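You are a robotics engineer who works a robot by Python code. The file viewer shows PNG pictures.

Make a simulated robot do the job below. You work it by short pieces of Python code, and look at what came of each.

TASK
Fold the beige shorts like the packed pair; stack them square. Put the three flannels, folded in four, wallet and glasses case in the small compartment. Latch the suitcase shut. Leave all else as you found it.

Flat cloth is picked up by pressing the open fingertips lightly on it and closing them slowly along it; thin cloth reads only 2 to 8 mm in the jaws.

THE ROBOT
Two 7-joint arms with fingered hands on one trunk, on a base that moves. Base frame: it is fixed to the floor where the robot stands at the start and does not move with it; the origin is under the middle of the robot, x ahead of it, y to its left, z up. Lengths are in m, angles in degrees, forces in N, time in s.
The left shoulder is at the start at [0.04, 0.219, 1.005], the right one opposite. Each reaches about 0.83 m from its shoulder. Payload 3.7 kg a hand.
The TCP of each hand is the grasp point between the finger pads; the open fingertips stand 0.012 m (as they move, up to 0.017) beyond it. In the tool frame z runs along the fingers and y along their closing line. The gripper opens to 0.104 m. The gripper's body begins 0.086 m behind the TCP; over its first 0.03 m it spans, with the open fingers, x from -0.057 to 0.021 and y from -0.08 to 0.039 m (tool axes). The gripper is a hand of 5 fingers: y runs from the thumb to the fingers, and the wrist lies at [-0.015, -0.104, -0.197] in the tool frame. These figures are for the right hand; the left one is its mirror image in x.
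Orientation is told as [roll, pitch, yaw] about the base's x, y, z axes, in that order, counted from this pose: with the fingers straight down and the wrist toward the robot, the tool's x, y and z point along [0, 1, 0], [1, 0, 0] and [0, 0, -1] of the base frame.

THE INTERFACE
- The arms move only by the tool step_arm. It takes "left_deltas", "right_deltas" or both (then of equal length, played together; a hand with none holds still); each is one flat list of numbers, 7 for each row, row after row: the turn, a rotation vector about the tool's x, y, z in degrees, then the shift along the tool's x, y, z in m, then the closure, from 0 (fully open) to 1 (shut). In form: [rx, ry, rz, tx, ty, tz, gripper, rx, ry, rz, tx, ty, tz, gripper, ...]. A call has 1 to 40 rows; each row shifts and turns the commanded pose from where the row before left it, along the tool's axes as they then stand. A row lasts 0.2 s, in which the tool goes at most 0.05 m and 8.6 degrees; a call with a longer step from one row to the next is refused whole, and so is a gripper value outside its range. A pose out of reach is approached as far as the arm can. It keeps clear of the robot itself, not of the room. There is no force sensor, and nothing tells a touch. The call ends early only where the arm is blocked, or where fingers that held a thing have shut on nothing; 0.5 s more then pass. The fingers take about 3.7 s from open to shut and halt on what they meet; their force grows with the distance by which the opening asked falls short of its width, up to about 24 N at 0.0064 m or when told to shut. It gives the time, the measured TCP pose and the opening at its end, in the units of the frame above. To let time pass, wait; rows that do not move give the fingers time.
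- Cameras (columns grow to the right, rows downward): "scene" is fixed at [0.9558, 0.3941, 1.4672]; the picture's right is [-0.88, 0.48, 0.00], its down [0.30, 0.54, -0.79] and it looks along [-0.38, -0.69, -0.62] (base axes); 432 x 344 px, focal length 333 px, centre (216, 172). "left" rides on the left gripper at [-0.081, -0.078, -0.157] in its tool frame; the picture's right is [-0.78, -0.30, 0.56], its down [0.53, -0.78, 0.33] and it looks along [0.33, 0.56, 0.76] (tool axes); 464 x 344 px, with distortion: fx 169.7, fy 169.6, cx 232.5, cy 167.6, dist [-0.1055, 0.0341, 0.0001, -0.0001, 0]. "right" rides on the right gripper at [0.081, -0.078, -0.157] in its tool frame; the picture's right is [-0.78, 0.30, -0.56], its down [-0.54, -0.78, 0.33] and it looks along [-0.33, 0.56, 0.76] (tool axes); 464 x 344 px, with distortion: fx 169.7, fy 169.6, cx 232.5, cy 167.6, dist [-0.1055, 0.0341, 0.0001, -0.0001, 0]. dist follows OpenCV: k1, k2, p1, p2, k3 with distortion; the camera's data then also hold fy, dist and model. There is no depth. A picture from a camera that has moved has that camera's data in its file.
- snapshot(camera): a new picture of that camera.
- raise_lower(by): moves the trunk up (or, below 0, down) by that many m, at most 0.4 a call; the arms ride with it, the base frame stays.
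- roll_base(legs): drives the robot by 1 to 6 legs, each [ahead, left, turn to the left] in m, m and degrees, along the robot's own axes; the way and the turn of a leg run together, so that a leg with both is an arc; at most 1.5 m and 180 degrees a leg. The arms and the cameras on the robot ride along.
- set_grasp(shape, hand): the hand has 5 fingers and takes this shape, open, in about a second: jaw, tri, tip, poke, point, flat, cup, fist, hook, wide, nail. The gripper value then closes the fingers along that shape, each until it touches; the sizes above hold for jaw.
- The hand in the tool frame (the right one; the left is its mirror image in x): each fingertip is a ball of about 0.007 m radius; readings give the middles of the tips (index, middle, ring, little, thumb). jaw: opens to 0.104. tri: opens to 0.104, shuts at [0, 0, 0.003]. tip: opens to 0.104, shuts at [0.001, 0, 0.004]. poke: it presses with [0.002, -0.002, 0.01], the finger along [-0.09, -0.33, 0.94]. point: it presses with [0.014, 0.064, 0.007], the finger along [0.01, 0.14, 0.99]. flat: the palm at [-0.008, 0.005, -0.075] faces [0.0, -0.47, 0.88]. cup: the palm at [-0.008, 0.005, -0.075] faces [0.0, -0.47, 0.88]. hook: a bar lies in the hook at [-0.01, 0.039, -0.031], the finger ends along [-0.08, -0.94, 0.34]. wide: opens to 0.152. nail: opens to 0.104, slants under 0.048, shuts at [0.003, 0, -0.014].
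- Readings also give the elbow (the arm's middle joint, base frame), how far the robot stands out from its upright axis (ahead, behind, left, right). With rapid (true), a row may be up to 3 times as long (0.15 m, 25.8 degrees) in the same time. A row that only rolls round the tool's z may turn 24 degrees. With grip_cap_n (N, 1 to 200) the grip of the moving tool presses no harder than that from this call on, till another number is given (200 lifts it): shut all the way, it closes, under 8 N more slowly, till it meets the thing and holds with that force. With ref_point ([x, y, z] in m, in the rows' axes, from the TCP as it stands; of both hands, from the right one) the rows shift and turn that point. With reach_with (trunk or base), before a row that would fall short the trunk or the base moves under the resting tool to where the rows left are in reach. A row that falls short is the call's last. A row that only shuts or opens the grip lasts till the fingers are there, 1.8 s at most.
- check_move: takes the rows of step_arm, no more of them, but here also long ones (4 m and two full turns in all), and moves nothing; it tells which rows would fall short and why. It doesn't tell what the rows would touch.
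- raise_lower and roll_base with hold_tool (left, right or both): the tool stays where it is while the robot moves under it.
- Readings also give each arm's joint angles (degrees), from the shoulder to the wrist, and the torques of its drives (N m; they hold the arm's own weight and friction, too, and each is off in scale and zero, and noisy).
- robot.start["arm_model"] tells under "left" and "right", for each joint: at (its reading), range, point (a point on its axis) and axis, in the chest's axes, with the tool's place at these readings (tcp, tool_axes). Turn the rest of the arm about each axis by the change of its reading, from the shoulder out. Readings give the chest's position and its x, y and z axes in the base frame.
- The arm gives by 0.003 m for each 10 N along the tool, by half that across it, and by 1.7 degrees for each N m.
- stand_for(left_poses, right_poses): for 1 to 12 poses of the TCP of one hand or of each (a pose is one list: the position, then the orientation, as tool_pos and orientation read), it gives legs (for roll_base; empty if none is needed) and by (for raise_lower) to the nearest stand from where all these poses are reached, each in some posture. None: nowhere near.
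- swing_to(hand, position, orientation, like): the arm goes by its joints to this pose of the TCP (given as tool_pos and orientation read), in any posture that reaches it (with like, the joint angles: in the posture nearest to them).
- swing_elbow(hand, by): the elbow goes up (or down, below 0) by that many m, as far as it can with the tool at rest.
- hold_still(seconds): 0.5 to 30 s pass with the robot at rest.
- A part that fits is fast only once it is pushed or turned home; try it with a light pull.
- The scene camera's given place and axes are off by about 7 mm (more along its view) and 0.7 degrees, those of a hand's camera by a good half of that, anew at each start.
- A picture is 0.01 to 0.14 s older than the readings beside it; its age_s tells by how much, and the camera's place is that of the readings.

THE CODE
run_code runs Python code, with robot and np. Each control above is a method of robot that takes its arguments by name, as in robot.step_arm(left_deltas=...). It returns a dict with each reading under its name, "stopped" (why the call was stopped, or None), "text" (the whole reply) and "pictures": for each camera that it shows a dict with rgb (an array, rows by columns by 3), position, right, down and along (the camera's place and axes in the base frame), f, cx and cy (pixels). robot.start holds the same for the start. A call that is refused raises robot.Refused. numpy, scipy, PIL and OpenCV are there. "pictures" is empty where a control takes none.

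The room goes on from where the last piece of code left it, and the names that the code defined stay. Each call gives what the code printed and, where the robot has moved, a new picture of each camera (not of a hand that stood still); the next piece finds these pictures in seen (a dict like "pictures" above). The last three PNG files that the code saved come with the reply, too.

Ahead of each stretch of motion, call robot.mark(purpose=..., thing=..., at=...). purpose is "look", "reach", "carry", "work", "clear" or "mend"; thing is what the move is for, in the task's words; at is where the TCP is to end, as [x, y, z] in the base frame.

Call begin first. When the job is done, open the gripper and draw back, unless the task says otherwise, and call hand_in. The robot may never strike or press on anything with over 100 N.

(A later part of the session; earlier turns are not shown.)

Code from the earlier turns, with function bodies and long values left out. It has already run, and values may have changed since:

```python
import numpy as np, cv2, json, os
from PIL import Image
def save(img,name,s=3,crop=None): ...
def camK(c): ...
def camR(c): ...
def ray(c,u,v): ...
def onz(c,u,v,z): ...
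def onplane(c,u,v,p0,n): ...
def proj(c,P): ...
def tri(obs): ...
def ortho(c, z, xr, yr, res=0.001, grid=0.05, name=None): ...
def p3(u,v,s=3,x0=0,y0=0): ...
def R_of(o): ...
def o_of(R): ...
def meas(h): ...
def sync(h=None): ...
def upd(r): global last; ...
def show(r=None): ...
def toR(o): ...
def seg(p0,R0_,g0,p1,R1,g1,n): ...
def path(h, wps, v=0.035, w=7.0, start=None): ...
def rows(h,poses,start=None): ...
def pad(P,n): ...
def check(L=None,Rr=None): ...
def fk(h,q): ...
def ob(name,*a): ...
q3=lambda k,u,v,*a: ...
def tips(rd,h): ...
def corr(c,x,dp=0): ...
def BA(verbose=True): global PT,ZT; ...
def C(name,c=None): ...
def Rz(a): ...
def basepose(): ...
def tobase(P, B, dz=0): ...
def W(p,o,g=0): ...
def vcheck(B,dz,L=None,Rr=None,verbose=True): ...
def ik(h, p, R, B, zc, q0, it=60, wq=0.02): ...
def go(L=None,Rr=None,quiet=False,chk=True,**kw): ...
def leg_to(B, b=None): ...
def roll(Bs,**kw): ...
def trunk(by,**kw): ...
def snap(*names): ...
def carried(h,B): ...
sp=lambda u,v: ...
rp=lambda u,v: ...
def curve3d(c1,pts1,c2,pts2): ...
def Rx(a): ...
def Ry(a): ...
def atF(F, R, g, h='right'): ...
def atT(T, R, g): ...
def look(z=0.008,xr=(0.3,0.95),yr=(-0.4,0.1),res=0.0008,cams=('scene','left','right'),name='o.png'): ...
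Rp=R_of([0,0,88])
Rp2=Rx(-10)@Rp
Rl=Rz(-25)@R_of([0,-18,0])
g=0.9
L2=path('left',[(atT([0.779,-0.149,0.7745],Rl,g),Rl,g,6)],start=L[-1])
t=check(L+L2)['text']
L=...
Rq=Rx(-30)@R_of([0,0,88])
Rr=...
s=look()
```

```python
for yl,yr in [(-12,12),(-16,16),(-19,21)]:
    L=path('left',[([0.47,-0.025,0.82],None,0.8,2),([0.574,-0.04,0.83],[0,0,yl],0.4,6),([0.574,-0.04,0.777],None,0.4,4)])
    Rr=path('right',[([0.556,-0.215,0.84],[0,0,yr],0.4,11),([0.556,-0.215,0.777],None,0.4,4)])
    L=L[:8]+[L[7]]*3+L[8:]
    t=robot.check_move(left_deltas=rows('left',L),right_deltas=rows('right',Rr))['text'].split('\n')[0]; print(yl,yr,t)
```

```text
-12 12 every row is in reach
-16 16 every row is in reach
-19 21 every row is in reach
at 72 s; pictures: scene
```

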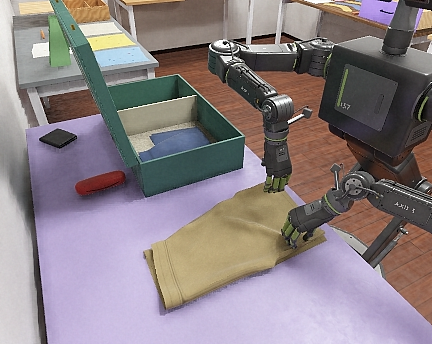

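```python
robot.mark(purpose='reach',thing='the beige shorts',at=[0.574,-0.04,0.777])
L=path('left',[([0.47,-0.025,0.82],None,0.8,2),([0.574,-0.04,0.83],[0,0,-18],0.4,9),([0.574,-0.04,0.777],None,0.4,4)])
Rr=path('right',[([0.556,-0.217,0.84],[0,0,16],0.4,11),([0.556,-0.217,0.777],None,0.4,4)])
r=go(L,Rr)
s=look()
```

```text
t 75.1 stopped: None
left [ 0.5744 -0.0411  0.7802] [0.2, -0.3, -18.1] w 0.063 q [65.0, 37.8, -82.4, 105.8, 40.3, -62.5, 52.0] elb [0.3261, 0.2559, 0.9967]
right [ 0.5564 -0.2179  0.7789] [-0.1, -0.4, 15.8] w 0.0627 q [77.5, 38.9, -100.8, 114.6, 35.2, -66.4, 79.6] elb [0.405, -0.5411, 1.0459]
base [0.0778, -0.1675, 4.8] chest [0.0813, -0.164, 1.1048] [-0.343, 0.128]
left err [ 0.0004 -0.0011  0.0032] tips [[-0.0063, 0.0376, 0.0042], [0.0108, 0.0386, 0.0034], [0.0282, 0.0382, 0.0003], [0.042, 0.0391, -0.0106], [-0.0002, -0.04, 0.0029]] tq [10.98, 1.04, 4.46, 1.38, -0.28, 0.3, 0.03]
right err [ 0.0004 -0.0009  0.0019] tips [[0.0059, 0.0382, 0.0044], [-0.0103, 0.0393, 0.0043], [-0.0282, 0.0381, 0.0008], [-0.0417, 0.0407, -0.0123], [0.0001, -0.0393, 0.0028]] tq [11.98, -0.13, 4.12, 1.27, -0.38, 0.35, -0.02]
at 75 s; pictures: scene, right, left, o.png
```

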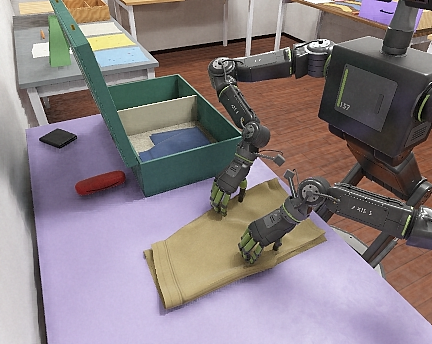

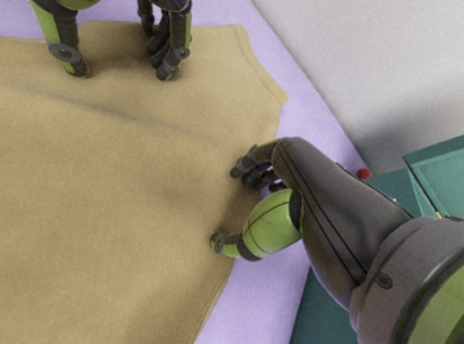

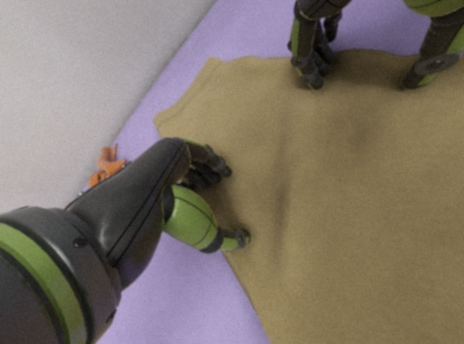

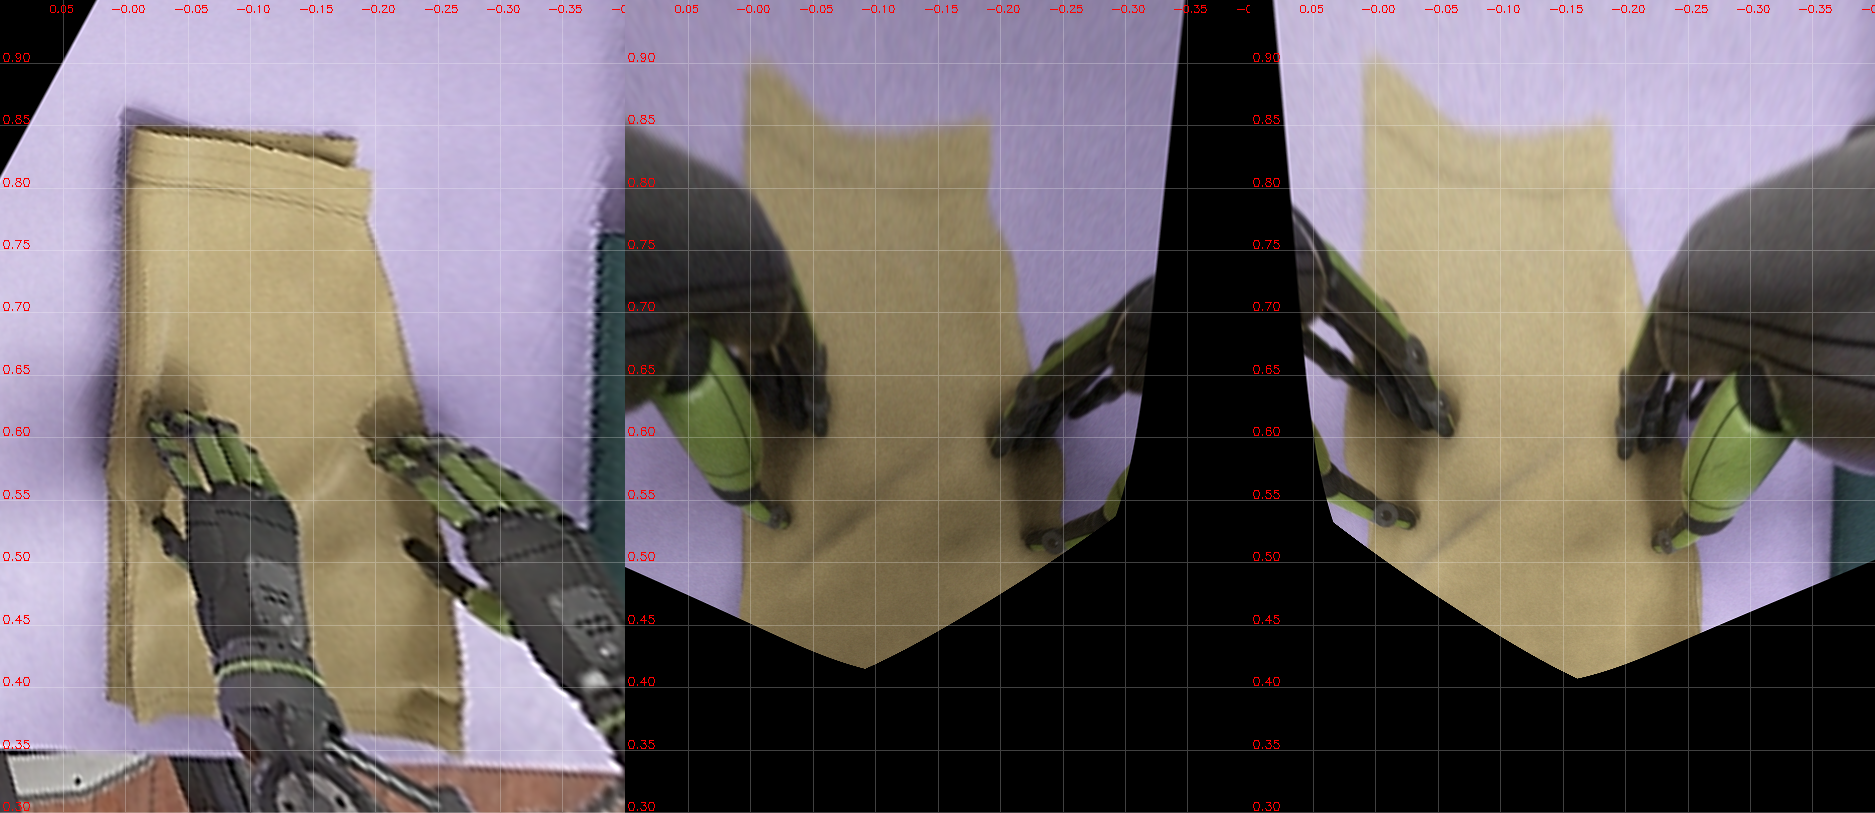

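```python
robot.mark(purpose='work',thing='the beige shorts',at=[0.574,-0.04,0.83])
L=path('left',[([0.574,-0.04,0.777],None,1,15),(None,None,1,3)])
Rr=path('right',[([0.556,-0.217,0.776],None,1,15),(None,None,1,3)])
r=go(L,Rr)
s=snap('left','right');Image.fromarray(np.hstack([cv2.resize(s[k]['rgb'][20:300,100:400],None,fx=3,fy=3,interpolation=cv2.INTER_CUBIC) for k in ('left','right')])).save('h.png')
if min(r['left_gripper_width'],r['right_gripper_width'])>0.005:
    r=go(path('left',[([0.574,-0.04,0.84],None,1,5)]),path('right',[([0.556,-0.217,0.84],None,1,5)]))
    s=snap('scene');save(s['scene']['rgb'],'a.png',6,(130,150,340,330))
```

```text
t 81.2 stopped: None
left [ 0.5744 -0.0423  0.7802] [0.1, -0.2, -18.2] w 0.0083 q [65.0, 37.6, -82.4, 105.7, 40.4, -62.4, 51.9] elb [0.326, 0.2549, 0.997]
right [ 0.5567 -0.2171  0.778 ] [0.0, -0.5, 15.9] w 0.0112 q [77.4, 38.8, -100.8, 114.4, 35.0, -66.3, 79.6] elb [0.4051, -0.5409, 1.0449]
base [0.0778, -0.1675, 4.8] chest [0.0814, -0.1642, 1.1048] [-0.343, 0.128]
left err [ 0.0004 -0.0023  0.0032] tips [[-0.0048, 0.013, 0.0042], [0.0116, 0.0121, 0.0033], [0.0282, 0.0092, 0.0005], [0.0431, 0.0099, -0.0124], [-0.0005, -0.0013, 0.0]] tq [11.33, 2.14, 4.18, 1.25, -0.21, -0.3, -0.09]
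right err [ 0.0007 -0.0001  0.002 ] tips [[0.0065, 0.0126, 0.0047], [-0.0108, 0.014, 0.0024], [-0.0281, 0.0093, 0.0006], [-0.042, 0.0107, -0.0115], [0.001, -0.0023, -0.0003]] tq [10.7, 0.58, 3.35, 1.22, 0.02, -0.05, -0.03]
t 82.7 stopped: None
left [ 0.5737 -0.0405  0.8403] [0.2, 0.2, -18.0] w 0.0063 q [71.6, 38.7, -79.9, 109.6, 48.0, -68.5, 50.9] elb [0.3331, 0.261, 1.0279]
right [ 0.5559 -0.2178  0.8394] [0.0, -0.2, 15.9] w 0.0079 q [83.6, 40.4, -96.3, 118.6, 44.3, -71.4, 76.2] elb [0.406, -0.5481, 1.0749]
base [0.0778, -0.1675, 4.8] chest [0.0827, -0.1638, 1.1057] [-0.343, 0.128]
left err [-0.0003 -0.0005  0.0003] tips [[-0.0075, 0.0131, 0.004], [0.0102, 0.011, 0.0041], [0.0282, 0.0062, 0.0004], [0.0429, 0.0087, -0.0119], [-0.0025, -0.0007, -0.0002]] tq [13.97, 0.96, 6.68, 1.84, -0.45, 0.44, 0.02]
right err [-0.0001 -0.0008 -0.0006] tips [[0.0076, 0.0129, 0.0042], [-0.0103, 0.0134, 0.004], [-0.027, 0.0088, 0.0005], [-0.043, 0.0098, -0.0118], [0.002, -0.0021, -0.0001]] tq [14.35, 0.24, 6.27, 0.72, -0.72, 0.24, -0.02]
at 83 s; pictures: scene, right, left, h.png, a.png
```

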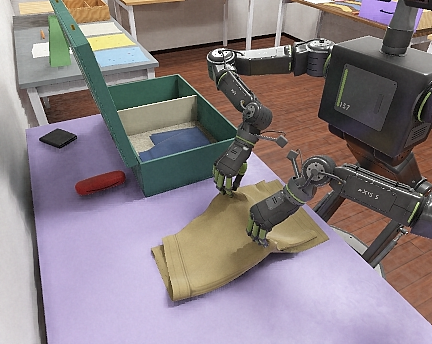

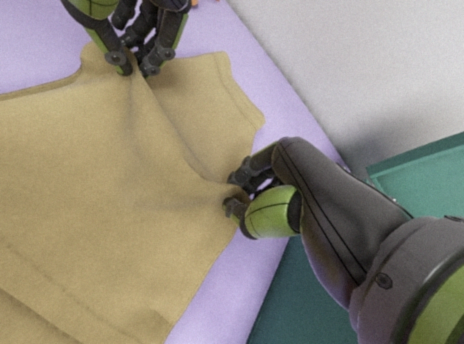

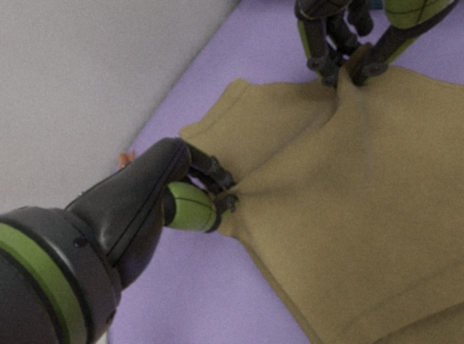

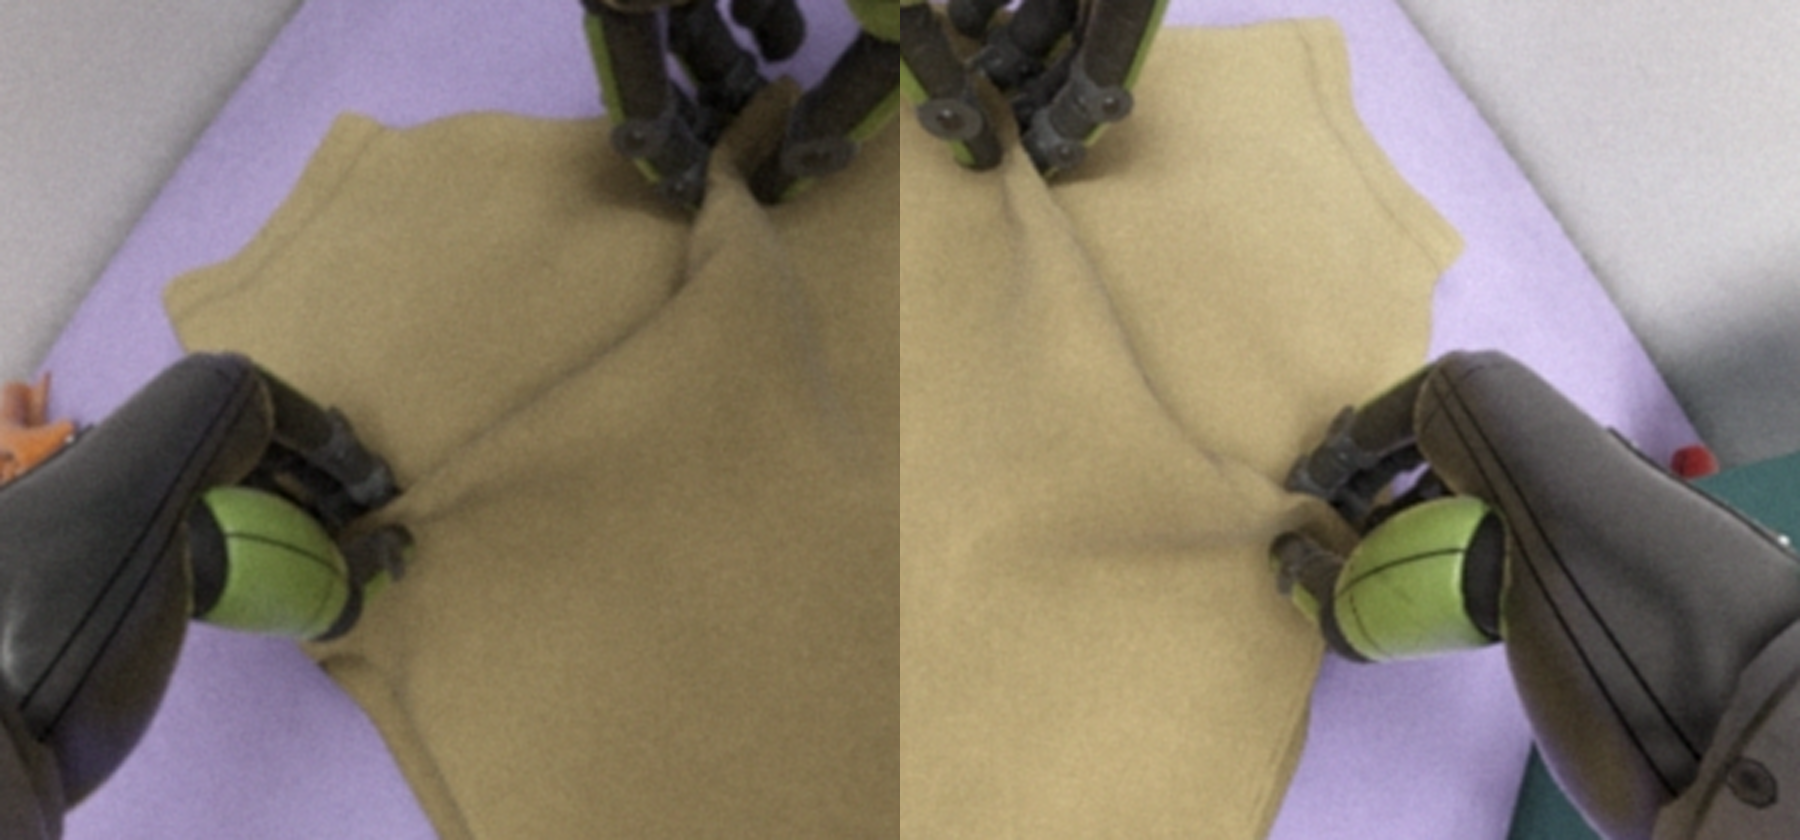

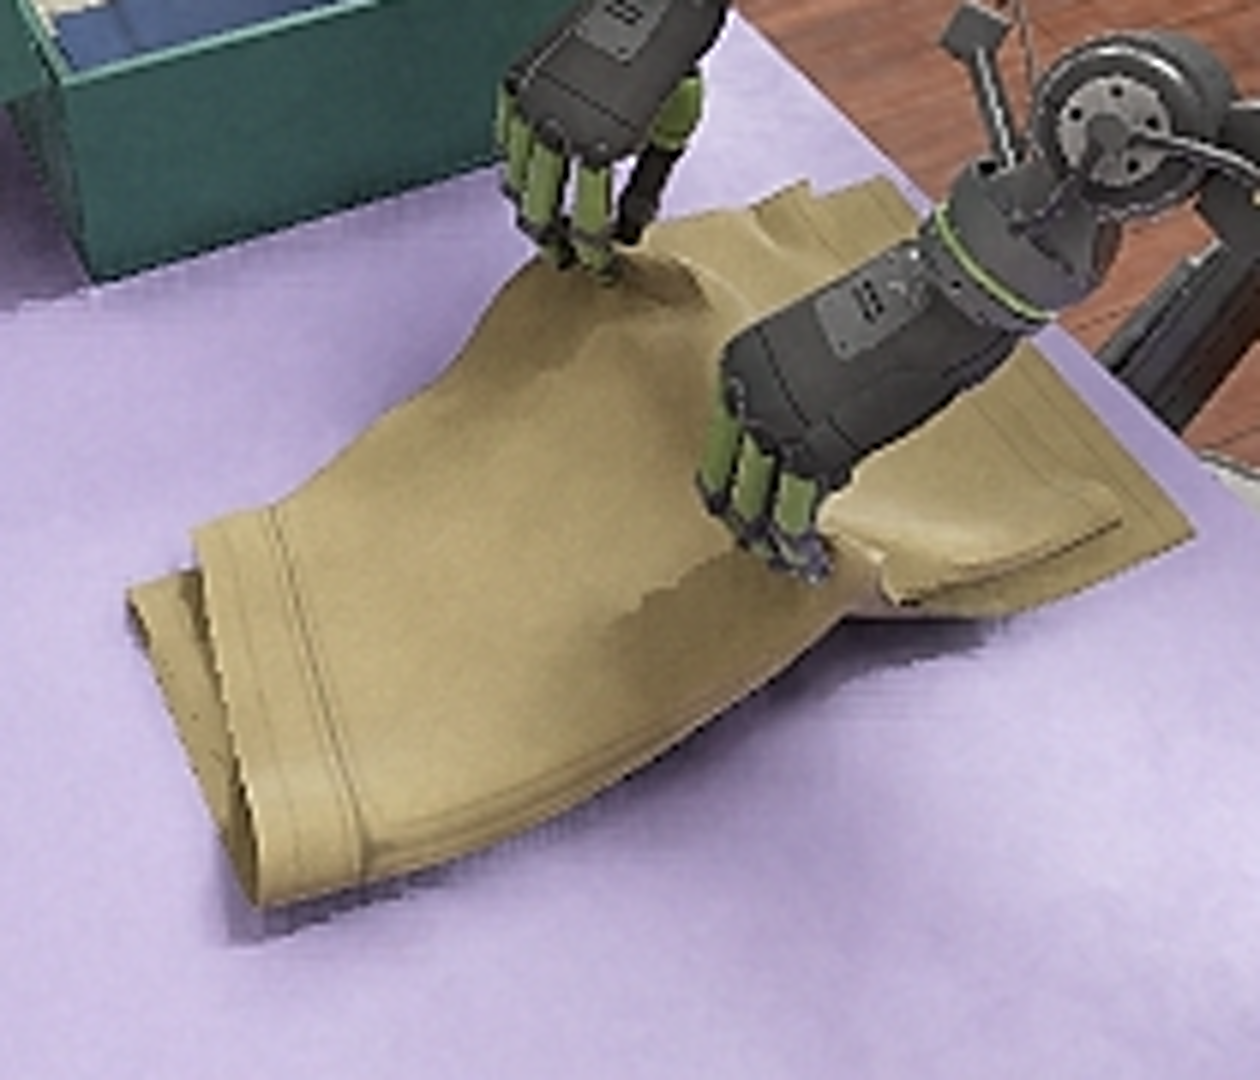

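```python
s=look(z=0.003,res=0.0008)
Image.fromarray(np.hstack([cv2.resize(s[k]['rgb'],None,fx=2,fy=2,interpolation=cv2.INTER_CUBIC) for k in ('left','right')])).save('h.png')
Sc=C('scene',s['scene'])
for n,a,b in [('waistR bottom',(80,610),(128,590)),('hem out',(878,180),(880,180)),('hem in',(1180,542),(1195,538)),('waist fold',(220,955),(260,905))]:
    print(n,onz(Sc,*p3(*a,6,130,150),ZT+0.003),onz(Sc,*p3(*b,6,130,150),ZT+0.003))
```

```text
waistR bottom [ 0.8383 -0.1871  0.7696] [ 0.8162 -0.1876  0.7696]
hem out [ 0.3497 -0.2637  0.7696] [ 0.3487 -0.2632  0.7696]
hem in [0.387  0.0117 0.7696] [0.3792 0.0132 0.7696]
waist fold [ 0.8458 -0.0091  0.7696] [ 0.8248 -0.0208  0.7696]
at 83 s; pictures: o.png, h.png
```

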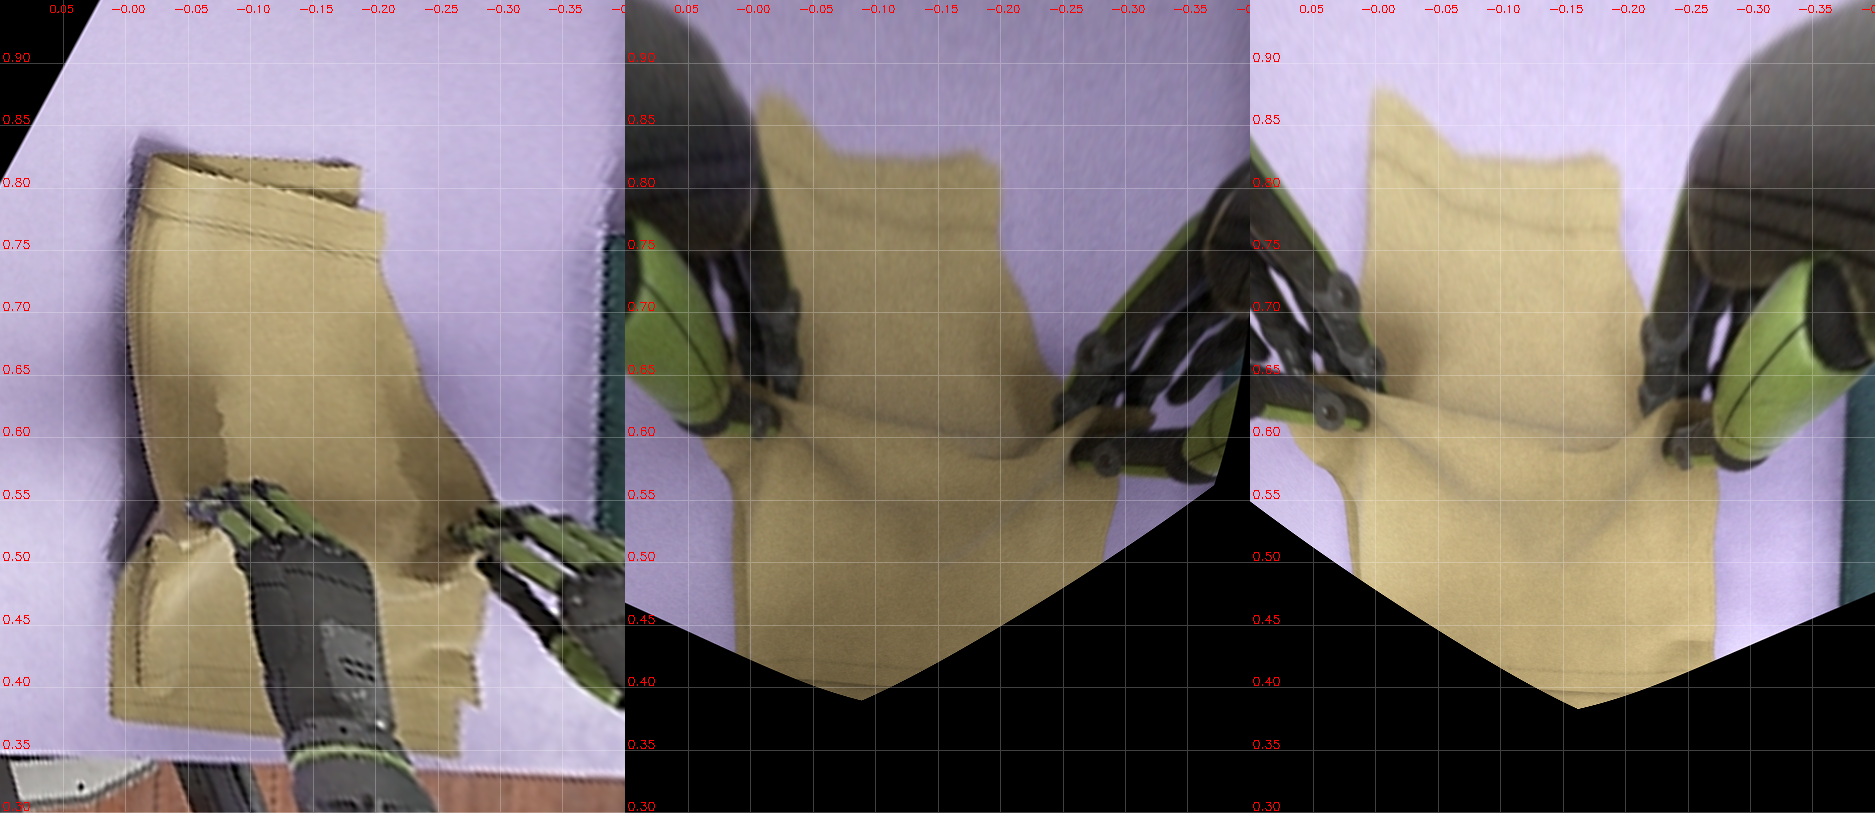

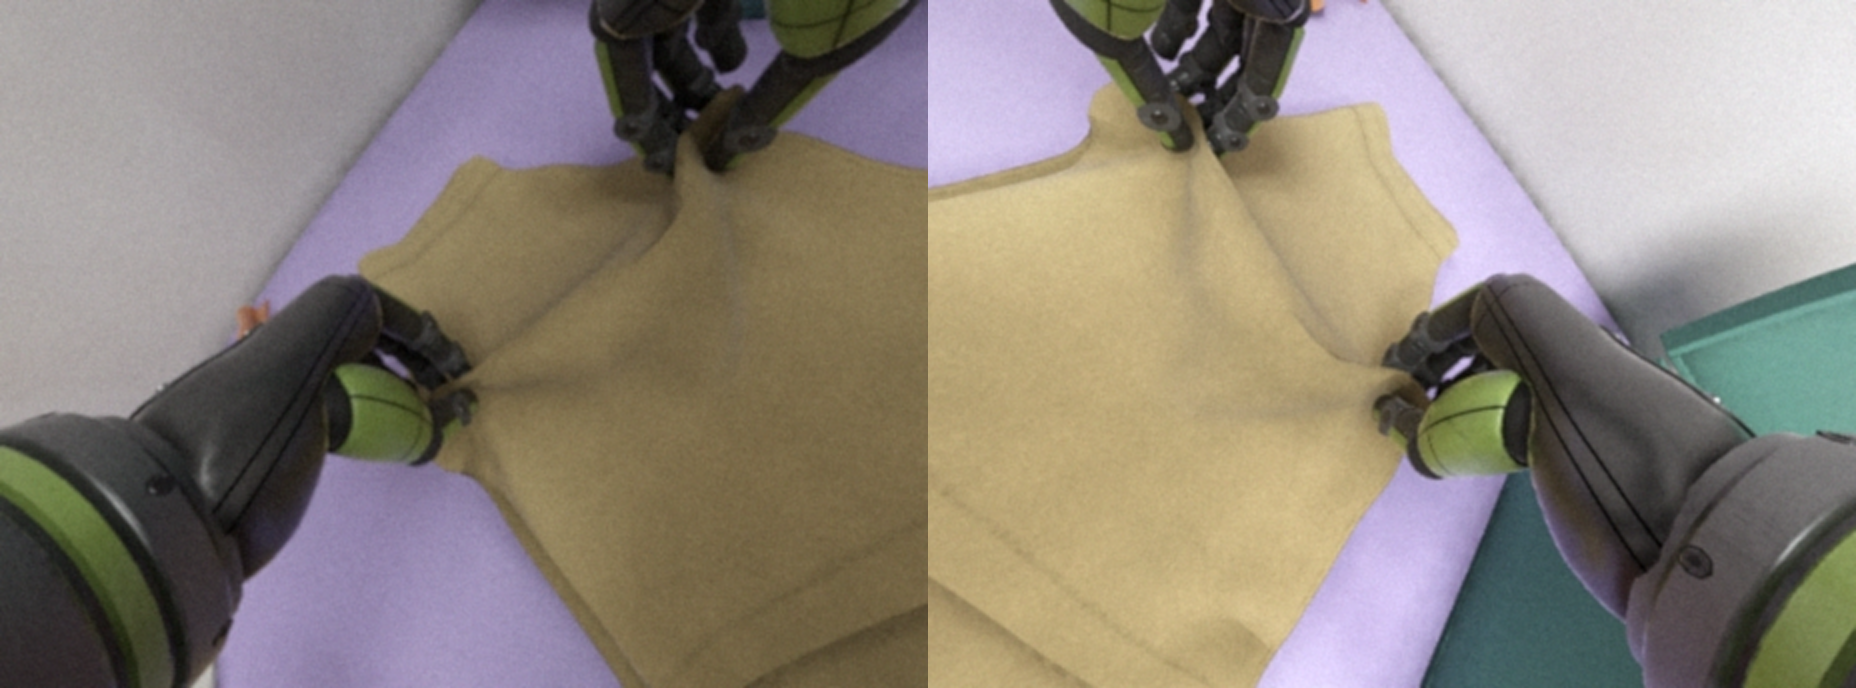

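```python
robot.mark(purpose='mend',thing='the beige shorts',at=[0.57,-0.04,0.778])
L=path('left',[([0.570,-0.04,0.7785],None,1,5),(None,None,0,18),(None,None,0,1)])
Rr=path('right',[([0.552,-0.217,0.7775],None,1,5),(None,None,0,18),(None,None,0,1)])
r=go(L,Rr)
s=look(z=0.005);save(s['scene']['rgb'],'a.png',6,(130,150,340,330))
```

```text
t 97.2 stopped: None
left [ 0.5692 -0.0405  0.7801] [0.3, -0.1, -18.0] w 0.1033 q [64.6, 38.2, -82.2, 107.0, 39.8, -63.1, 52.5] elb [0.323, 0.257, 0.9959]
right [ 0.5523 -0.2177  0.7776] [-0.1, -0.2, 15.8] w 0.0967 q [76.9, 39.0, -100.4, 115.2, 34.9, -67.1, 79.8] elb [0.404, -0.5423, 1.0431]
base [0.0778, -0.1675, 4.8] chest [0.0816, -0.1636, 1.1047] [-0.343, 0.128]
left err [-0.0008 -0.0005  0.0016] tips [[-0.0054, 0.0579, 0.0033], [0.0108, 0.0616, 0.0039], [0.0279, 0.0592, -0.0005], [0.0429, 0.057, -0.0186], [0.0, -0.0599, 0.0022]] tq [12.37, 1.84, 5.09, 1.51, -0.45, 0.35, 0.06]
right err [ 0.0003 -0.0007  0.0001] tips [[0.006, 0.0596, 0.0037], [-0.0111, 0.0642, 0.0033], [-0.0284, 0.0603, -0.0004], [-0.0421, 0.0572, -0.0191], [0.0015, -0.0608, 0.0011]] tq [11.73, 0.98, 4.32, 2.03, -0.42, 0.1, -0.03]
at 98 s; pictures: scene, right, left, o.png, a.png
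```

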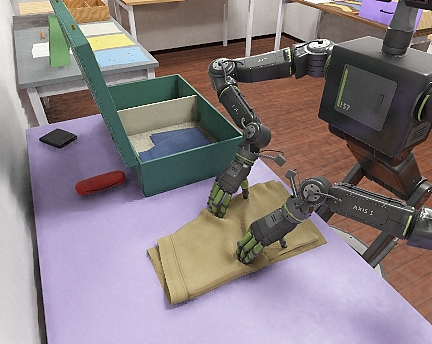

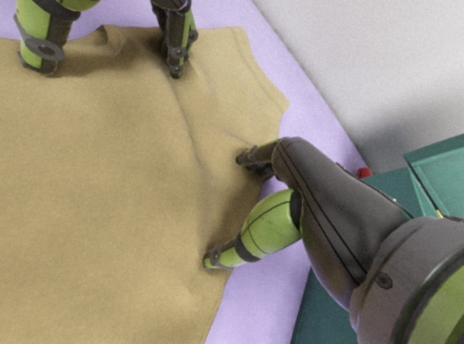

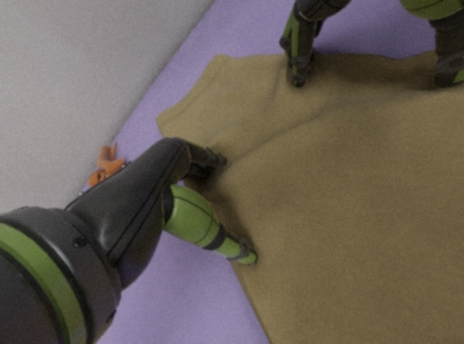

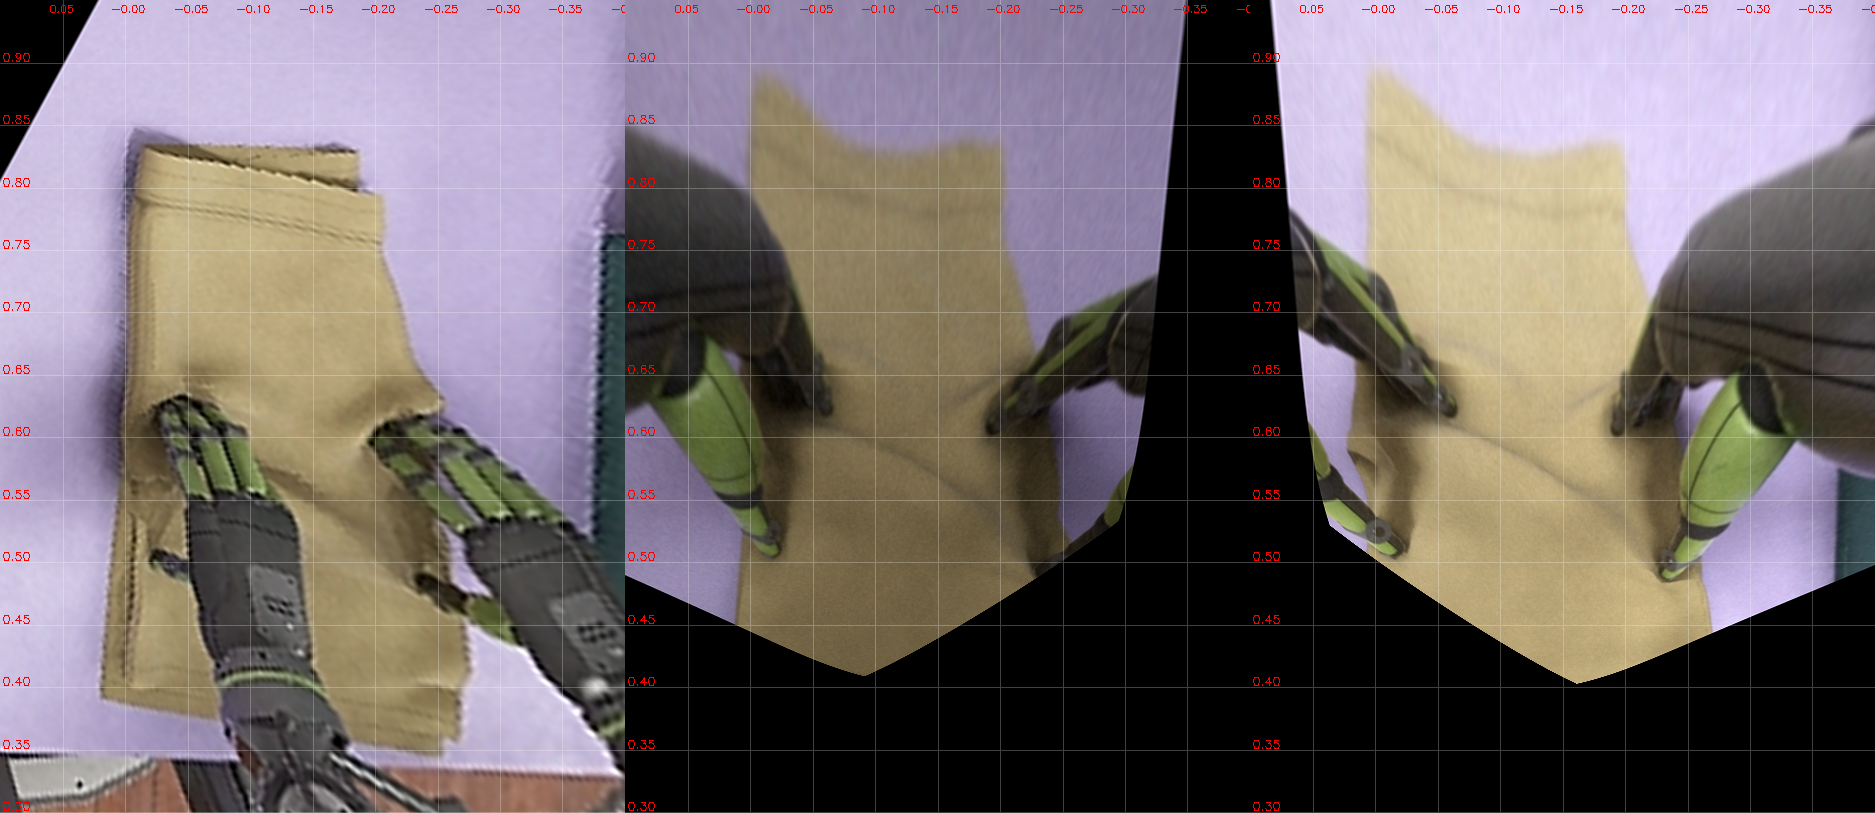

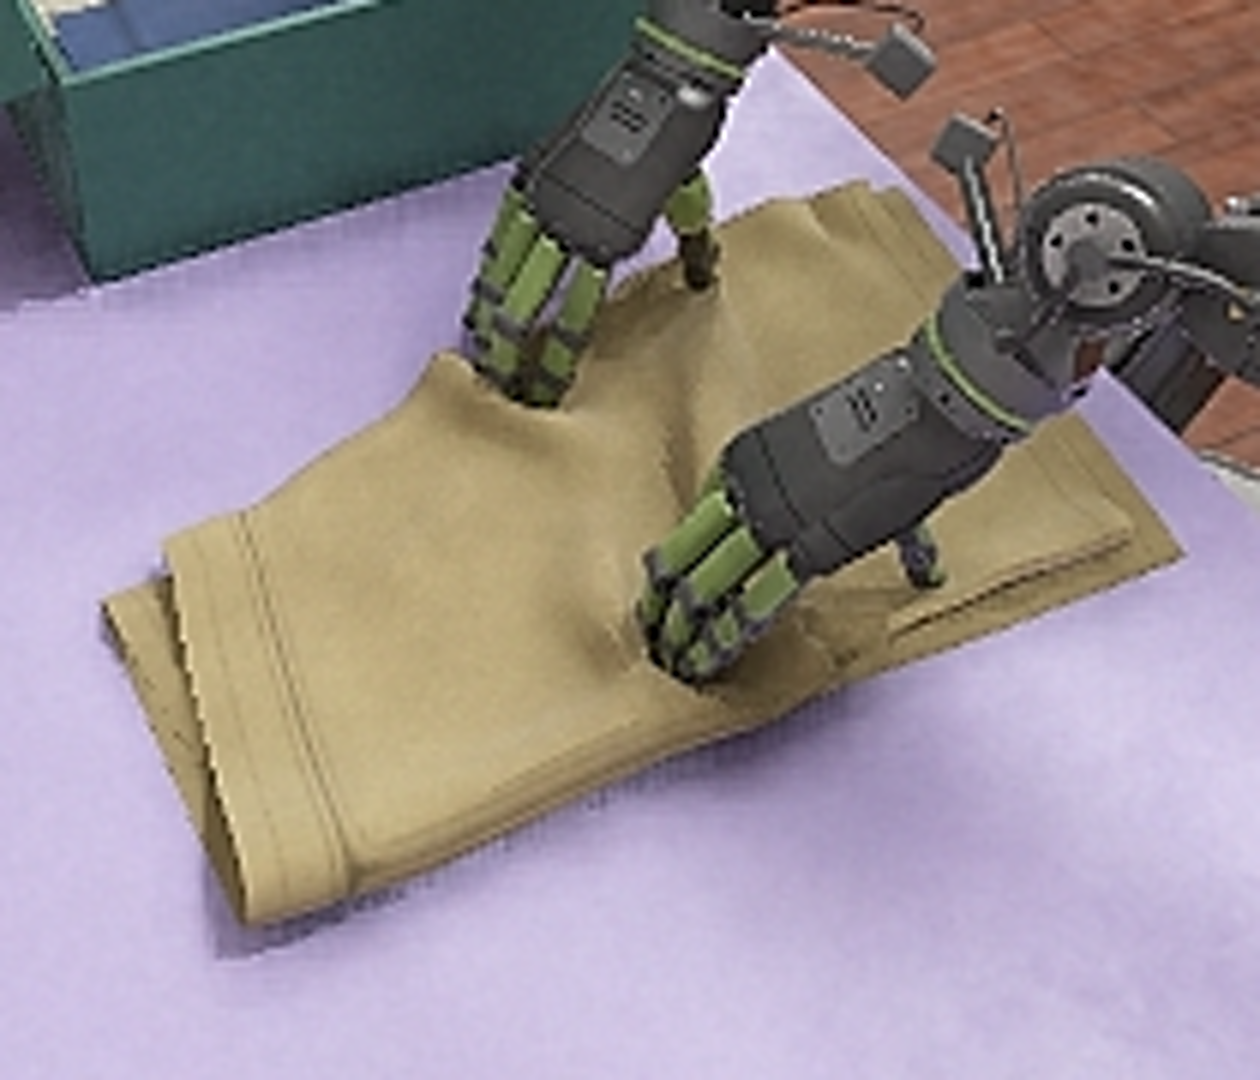

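```python
robot.mark(purpose='work',thing='the beige shorts',at=[0.57,-0.04,0.83])
L=path('left',[([0.570,-0.04,0.775],None,0,2),([0.571,-0.04,0.7745],None,1,24),([0.571,-0.04,0.775],None,1,3)])
Rr=path('right',[([0.552,-0.217,0.7735],None,0,2),([0.553,-0.217,0.7735],None,1,24),([0.553,-0.217,0.774],None,1,3)])
r=go(L,Rr)
def hands(s=None,crop=(100,0,400,300),f=3,name='h.png'):
    s=s or snap('left','right');x0,y0,x1,y1=crop
    Image.fromarray(np.hstack([cv2.resize(s[k]['rgb'][y0:y1,x0:x1],None,fx=f,fy=f,interpolation=cv2.INTER_CUBIC) for k in ('left','right')])).save(name)
s=look(z=0.005);hands(s);save(s['scene']['rgb'],'a.png',6,(130,150,340,330))
```

```text
t 113.7 stopped: None
left [ 0.5709 -0.0415  0.7803] [0.0, -0.4, -18.2] w 0.0102 q [64.6, 38.0, -82.1, 106.5, 39.9, -62.6, 52.2] elb [0.324, 0.2571, 0.9948]
right [ 0.5536 -0.2157  0.7782] [0.0, -0.9, 16.1] w 0.0132 q [76.7, 38.9, -100.3, 115.0, 34.1, -66.7, 79.8] elb [0.4041, -0.5409, 1.0419]
base [0.0778, -0.1675, 4.8] chest [0.0809, -0.1636, 1.1047] [-0.343, 0.128]
left err [-0.0001 -0.0015  0.0053] tips [[-0.0075, 0.0141, 0.0043], [0.0113, 0.0127, 0.0035], [0.0279, 0.0101, 0.0011], [0.0423, 0.0098, -0.0116], [-0.0021, -0.0045, -0.0001]] tq [9.46, 2.68, 2.47, 0.78, -0.01, -0.47, -0.04]
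right err [0.0006 0.0013 0.0042] tips [[0.0059, 0.0164, 0.0034], [-0.0103, 0.016, 0.0039], [-0.0277, 0.0123, 0.0002], [-0.0426, 0.0117, -0.0116], [0.0014, -0.0026, -0.0003]] tq [9.02, 1.98, 1.46, 0.92, 0.58, -0.52, -0.11]
at 114 s; pictures: scene, right, left, o.png, h.png, a.png
```

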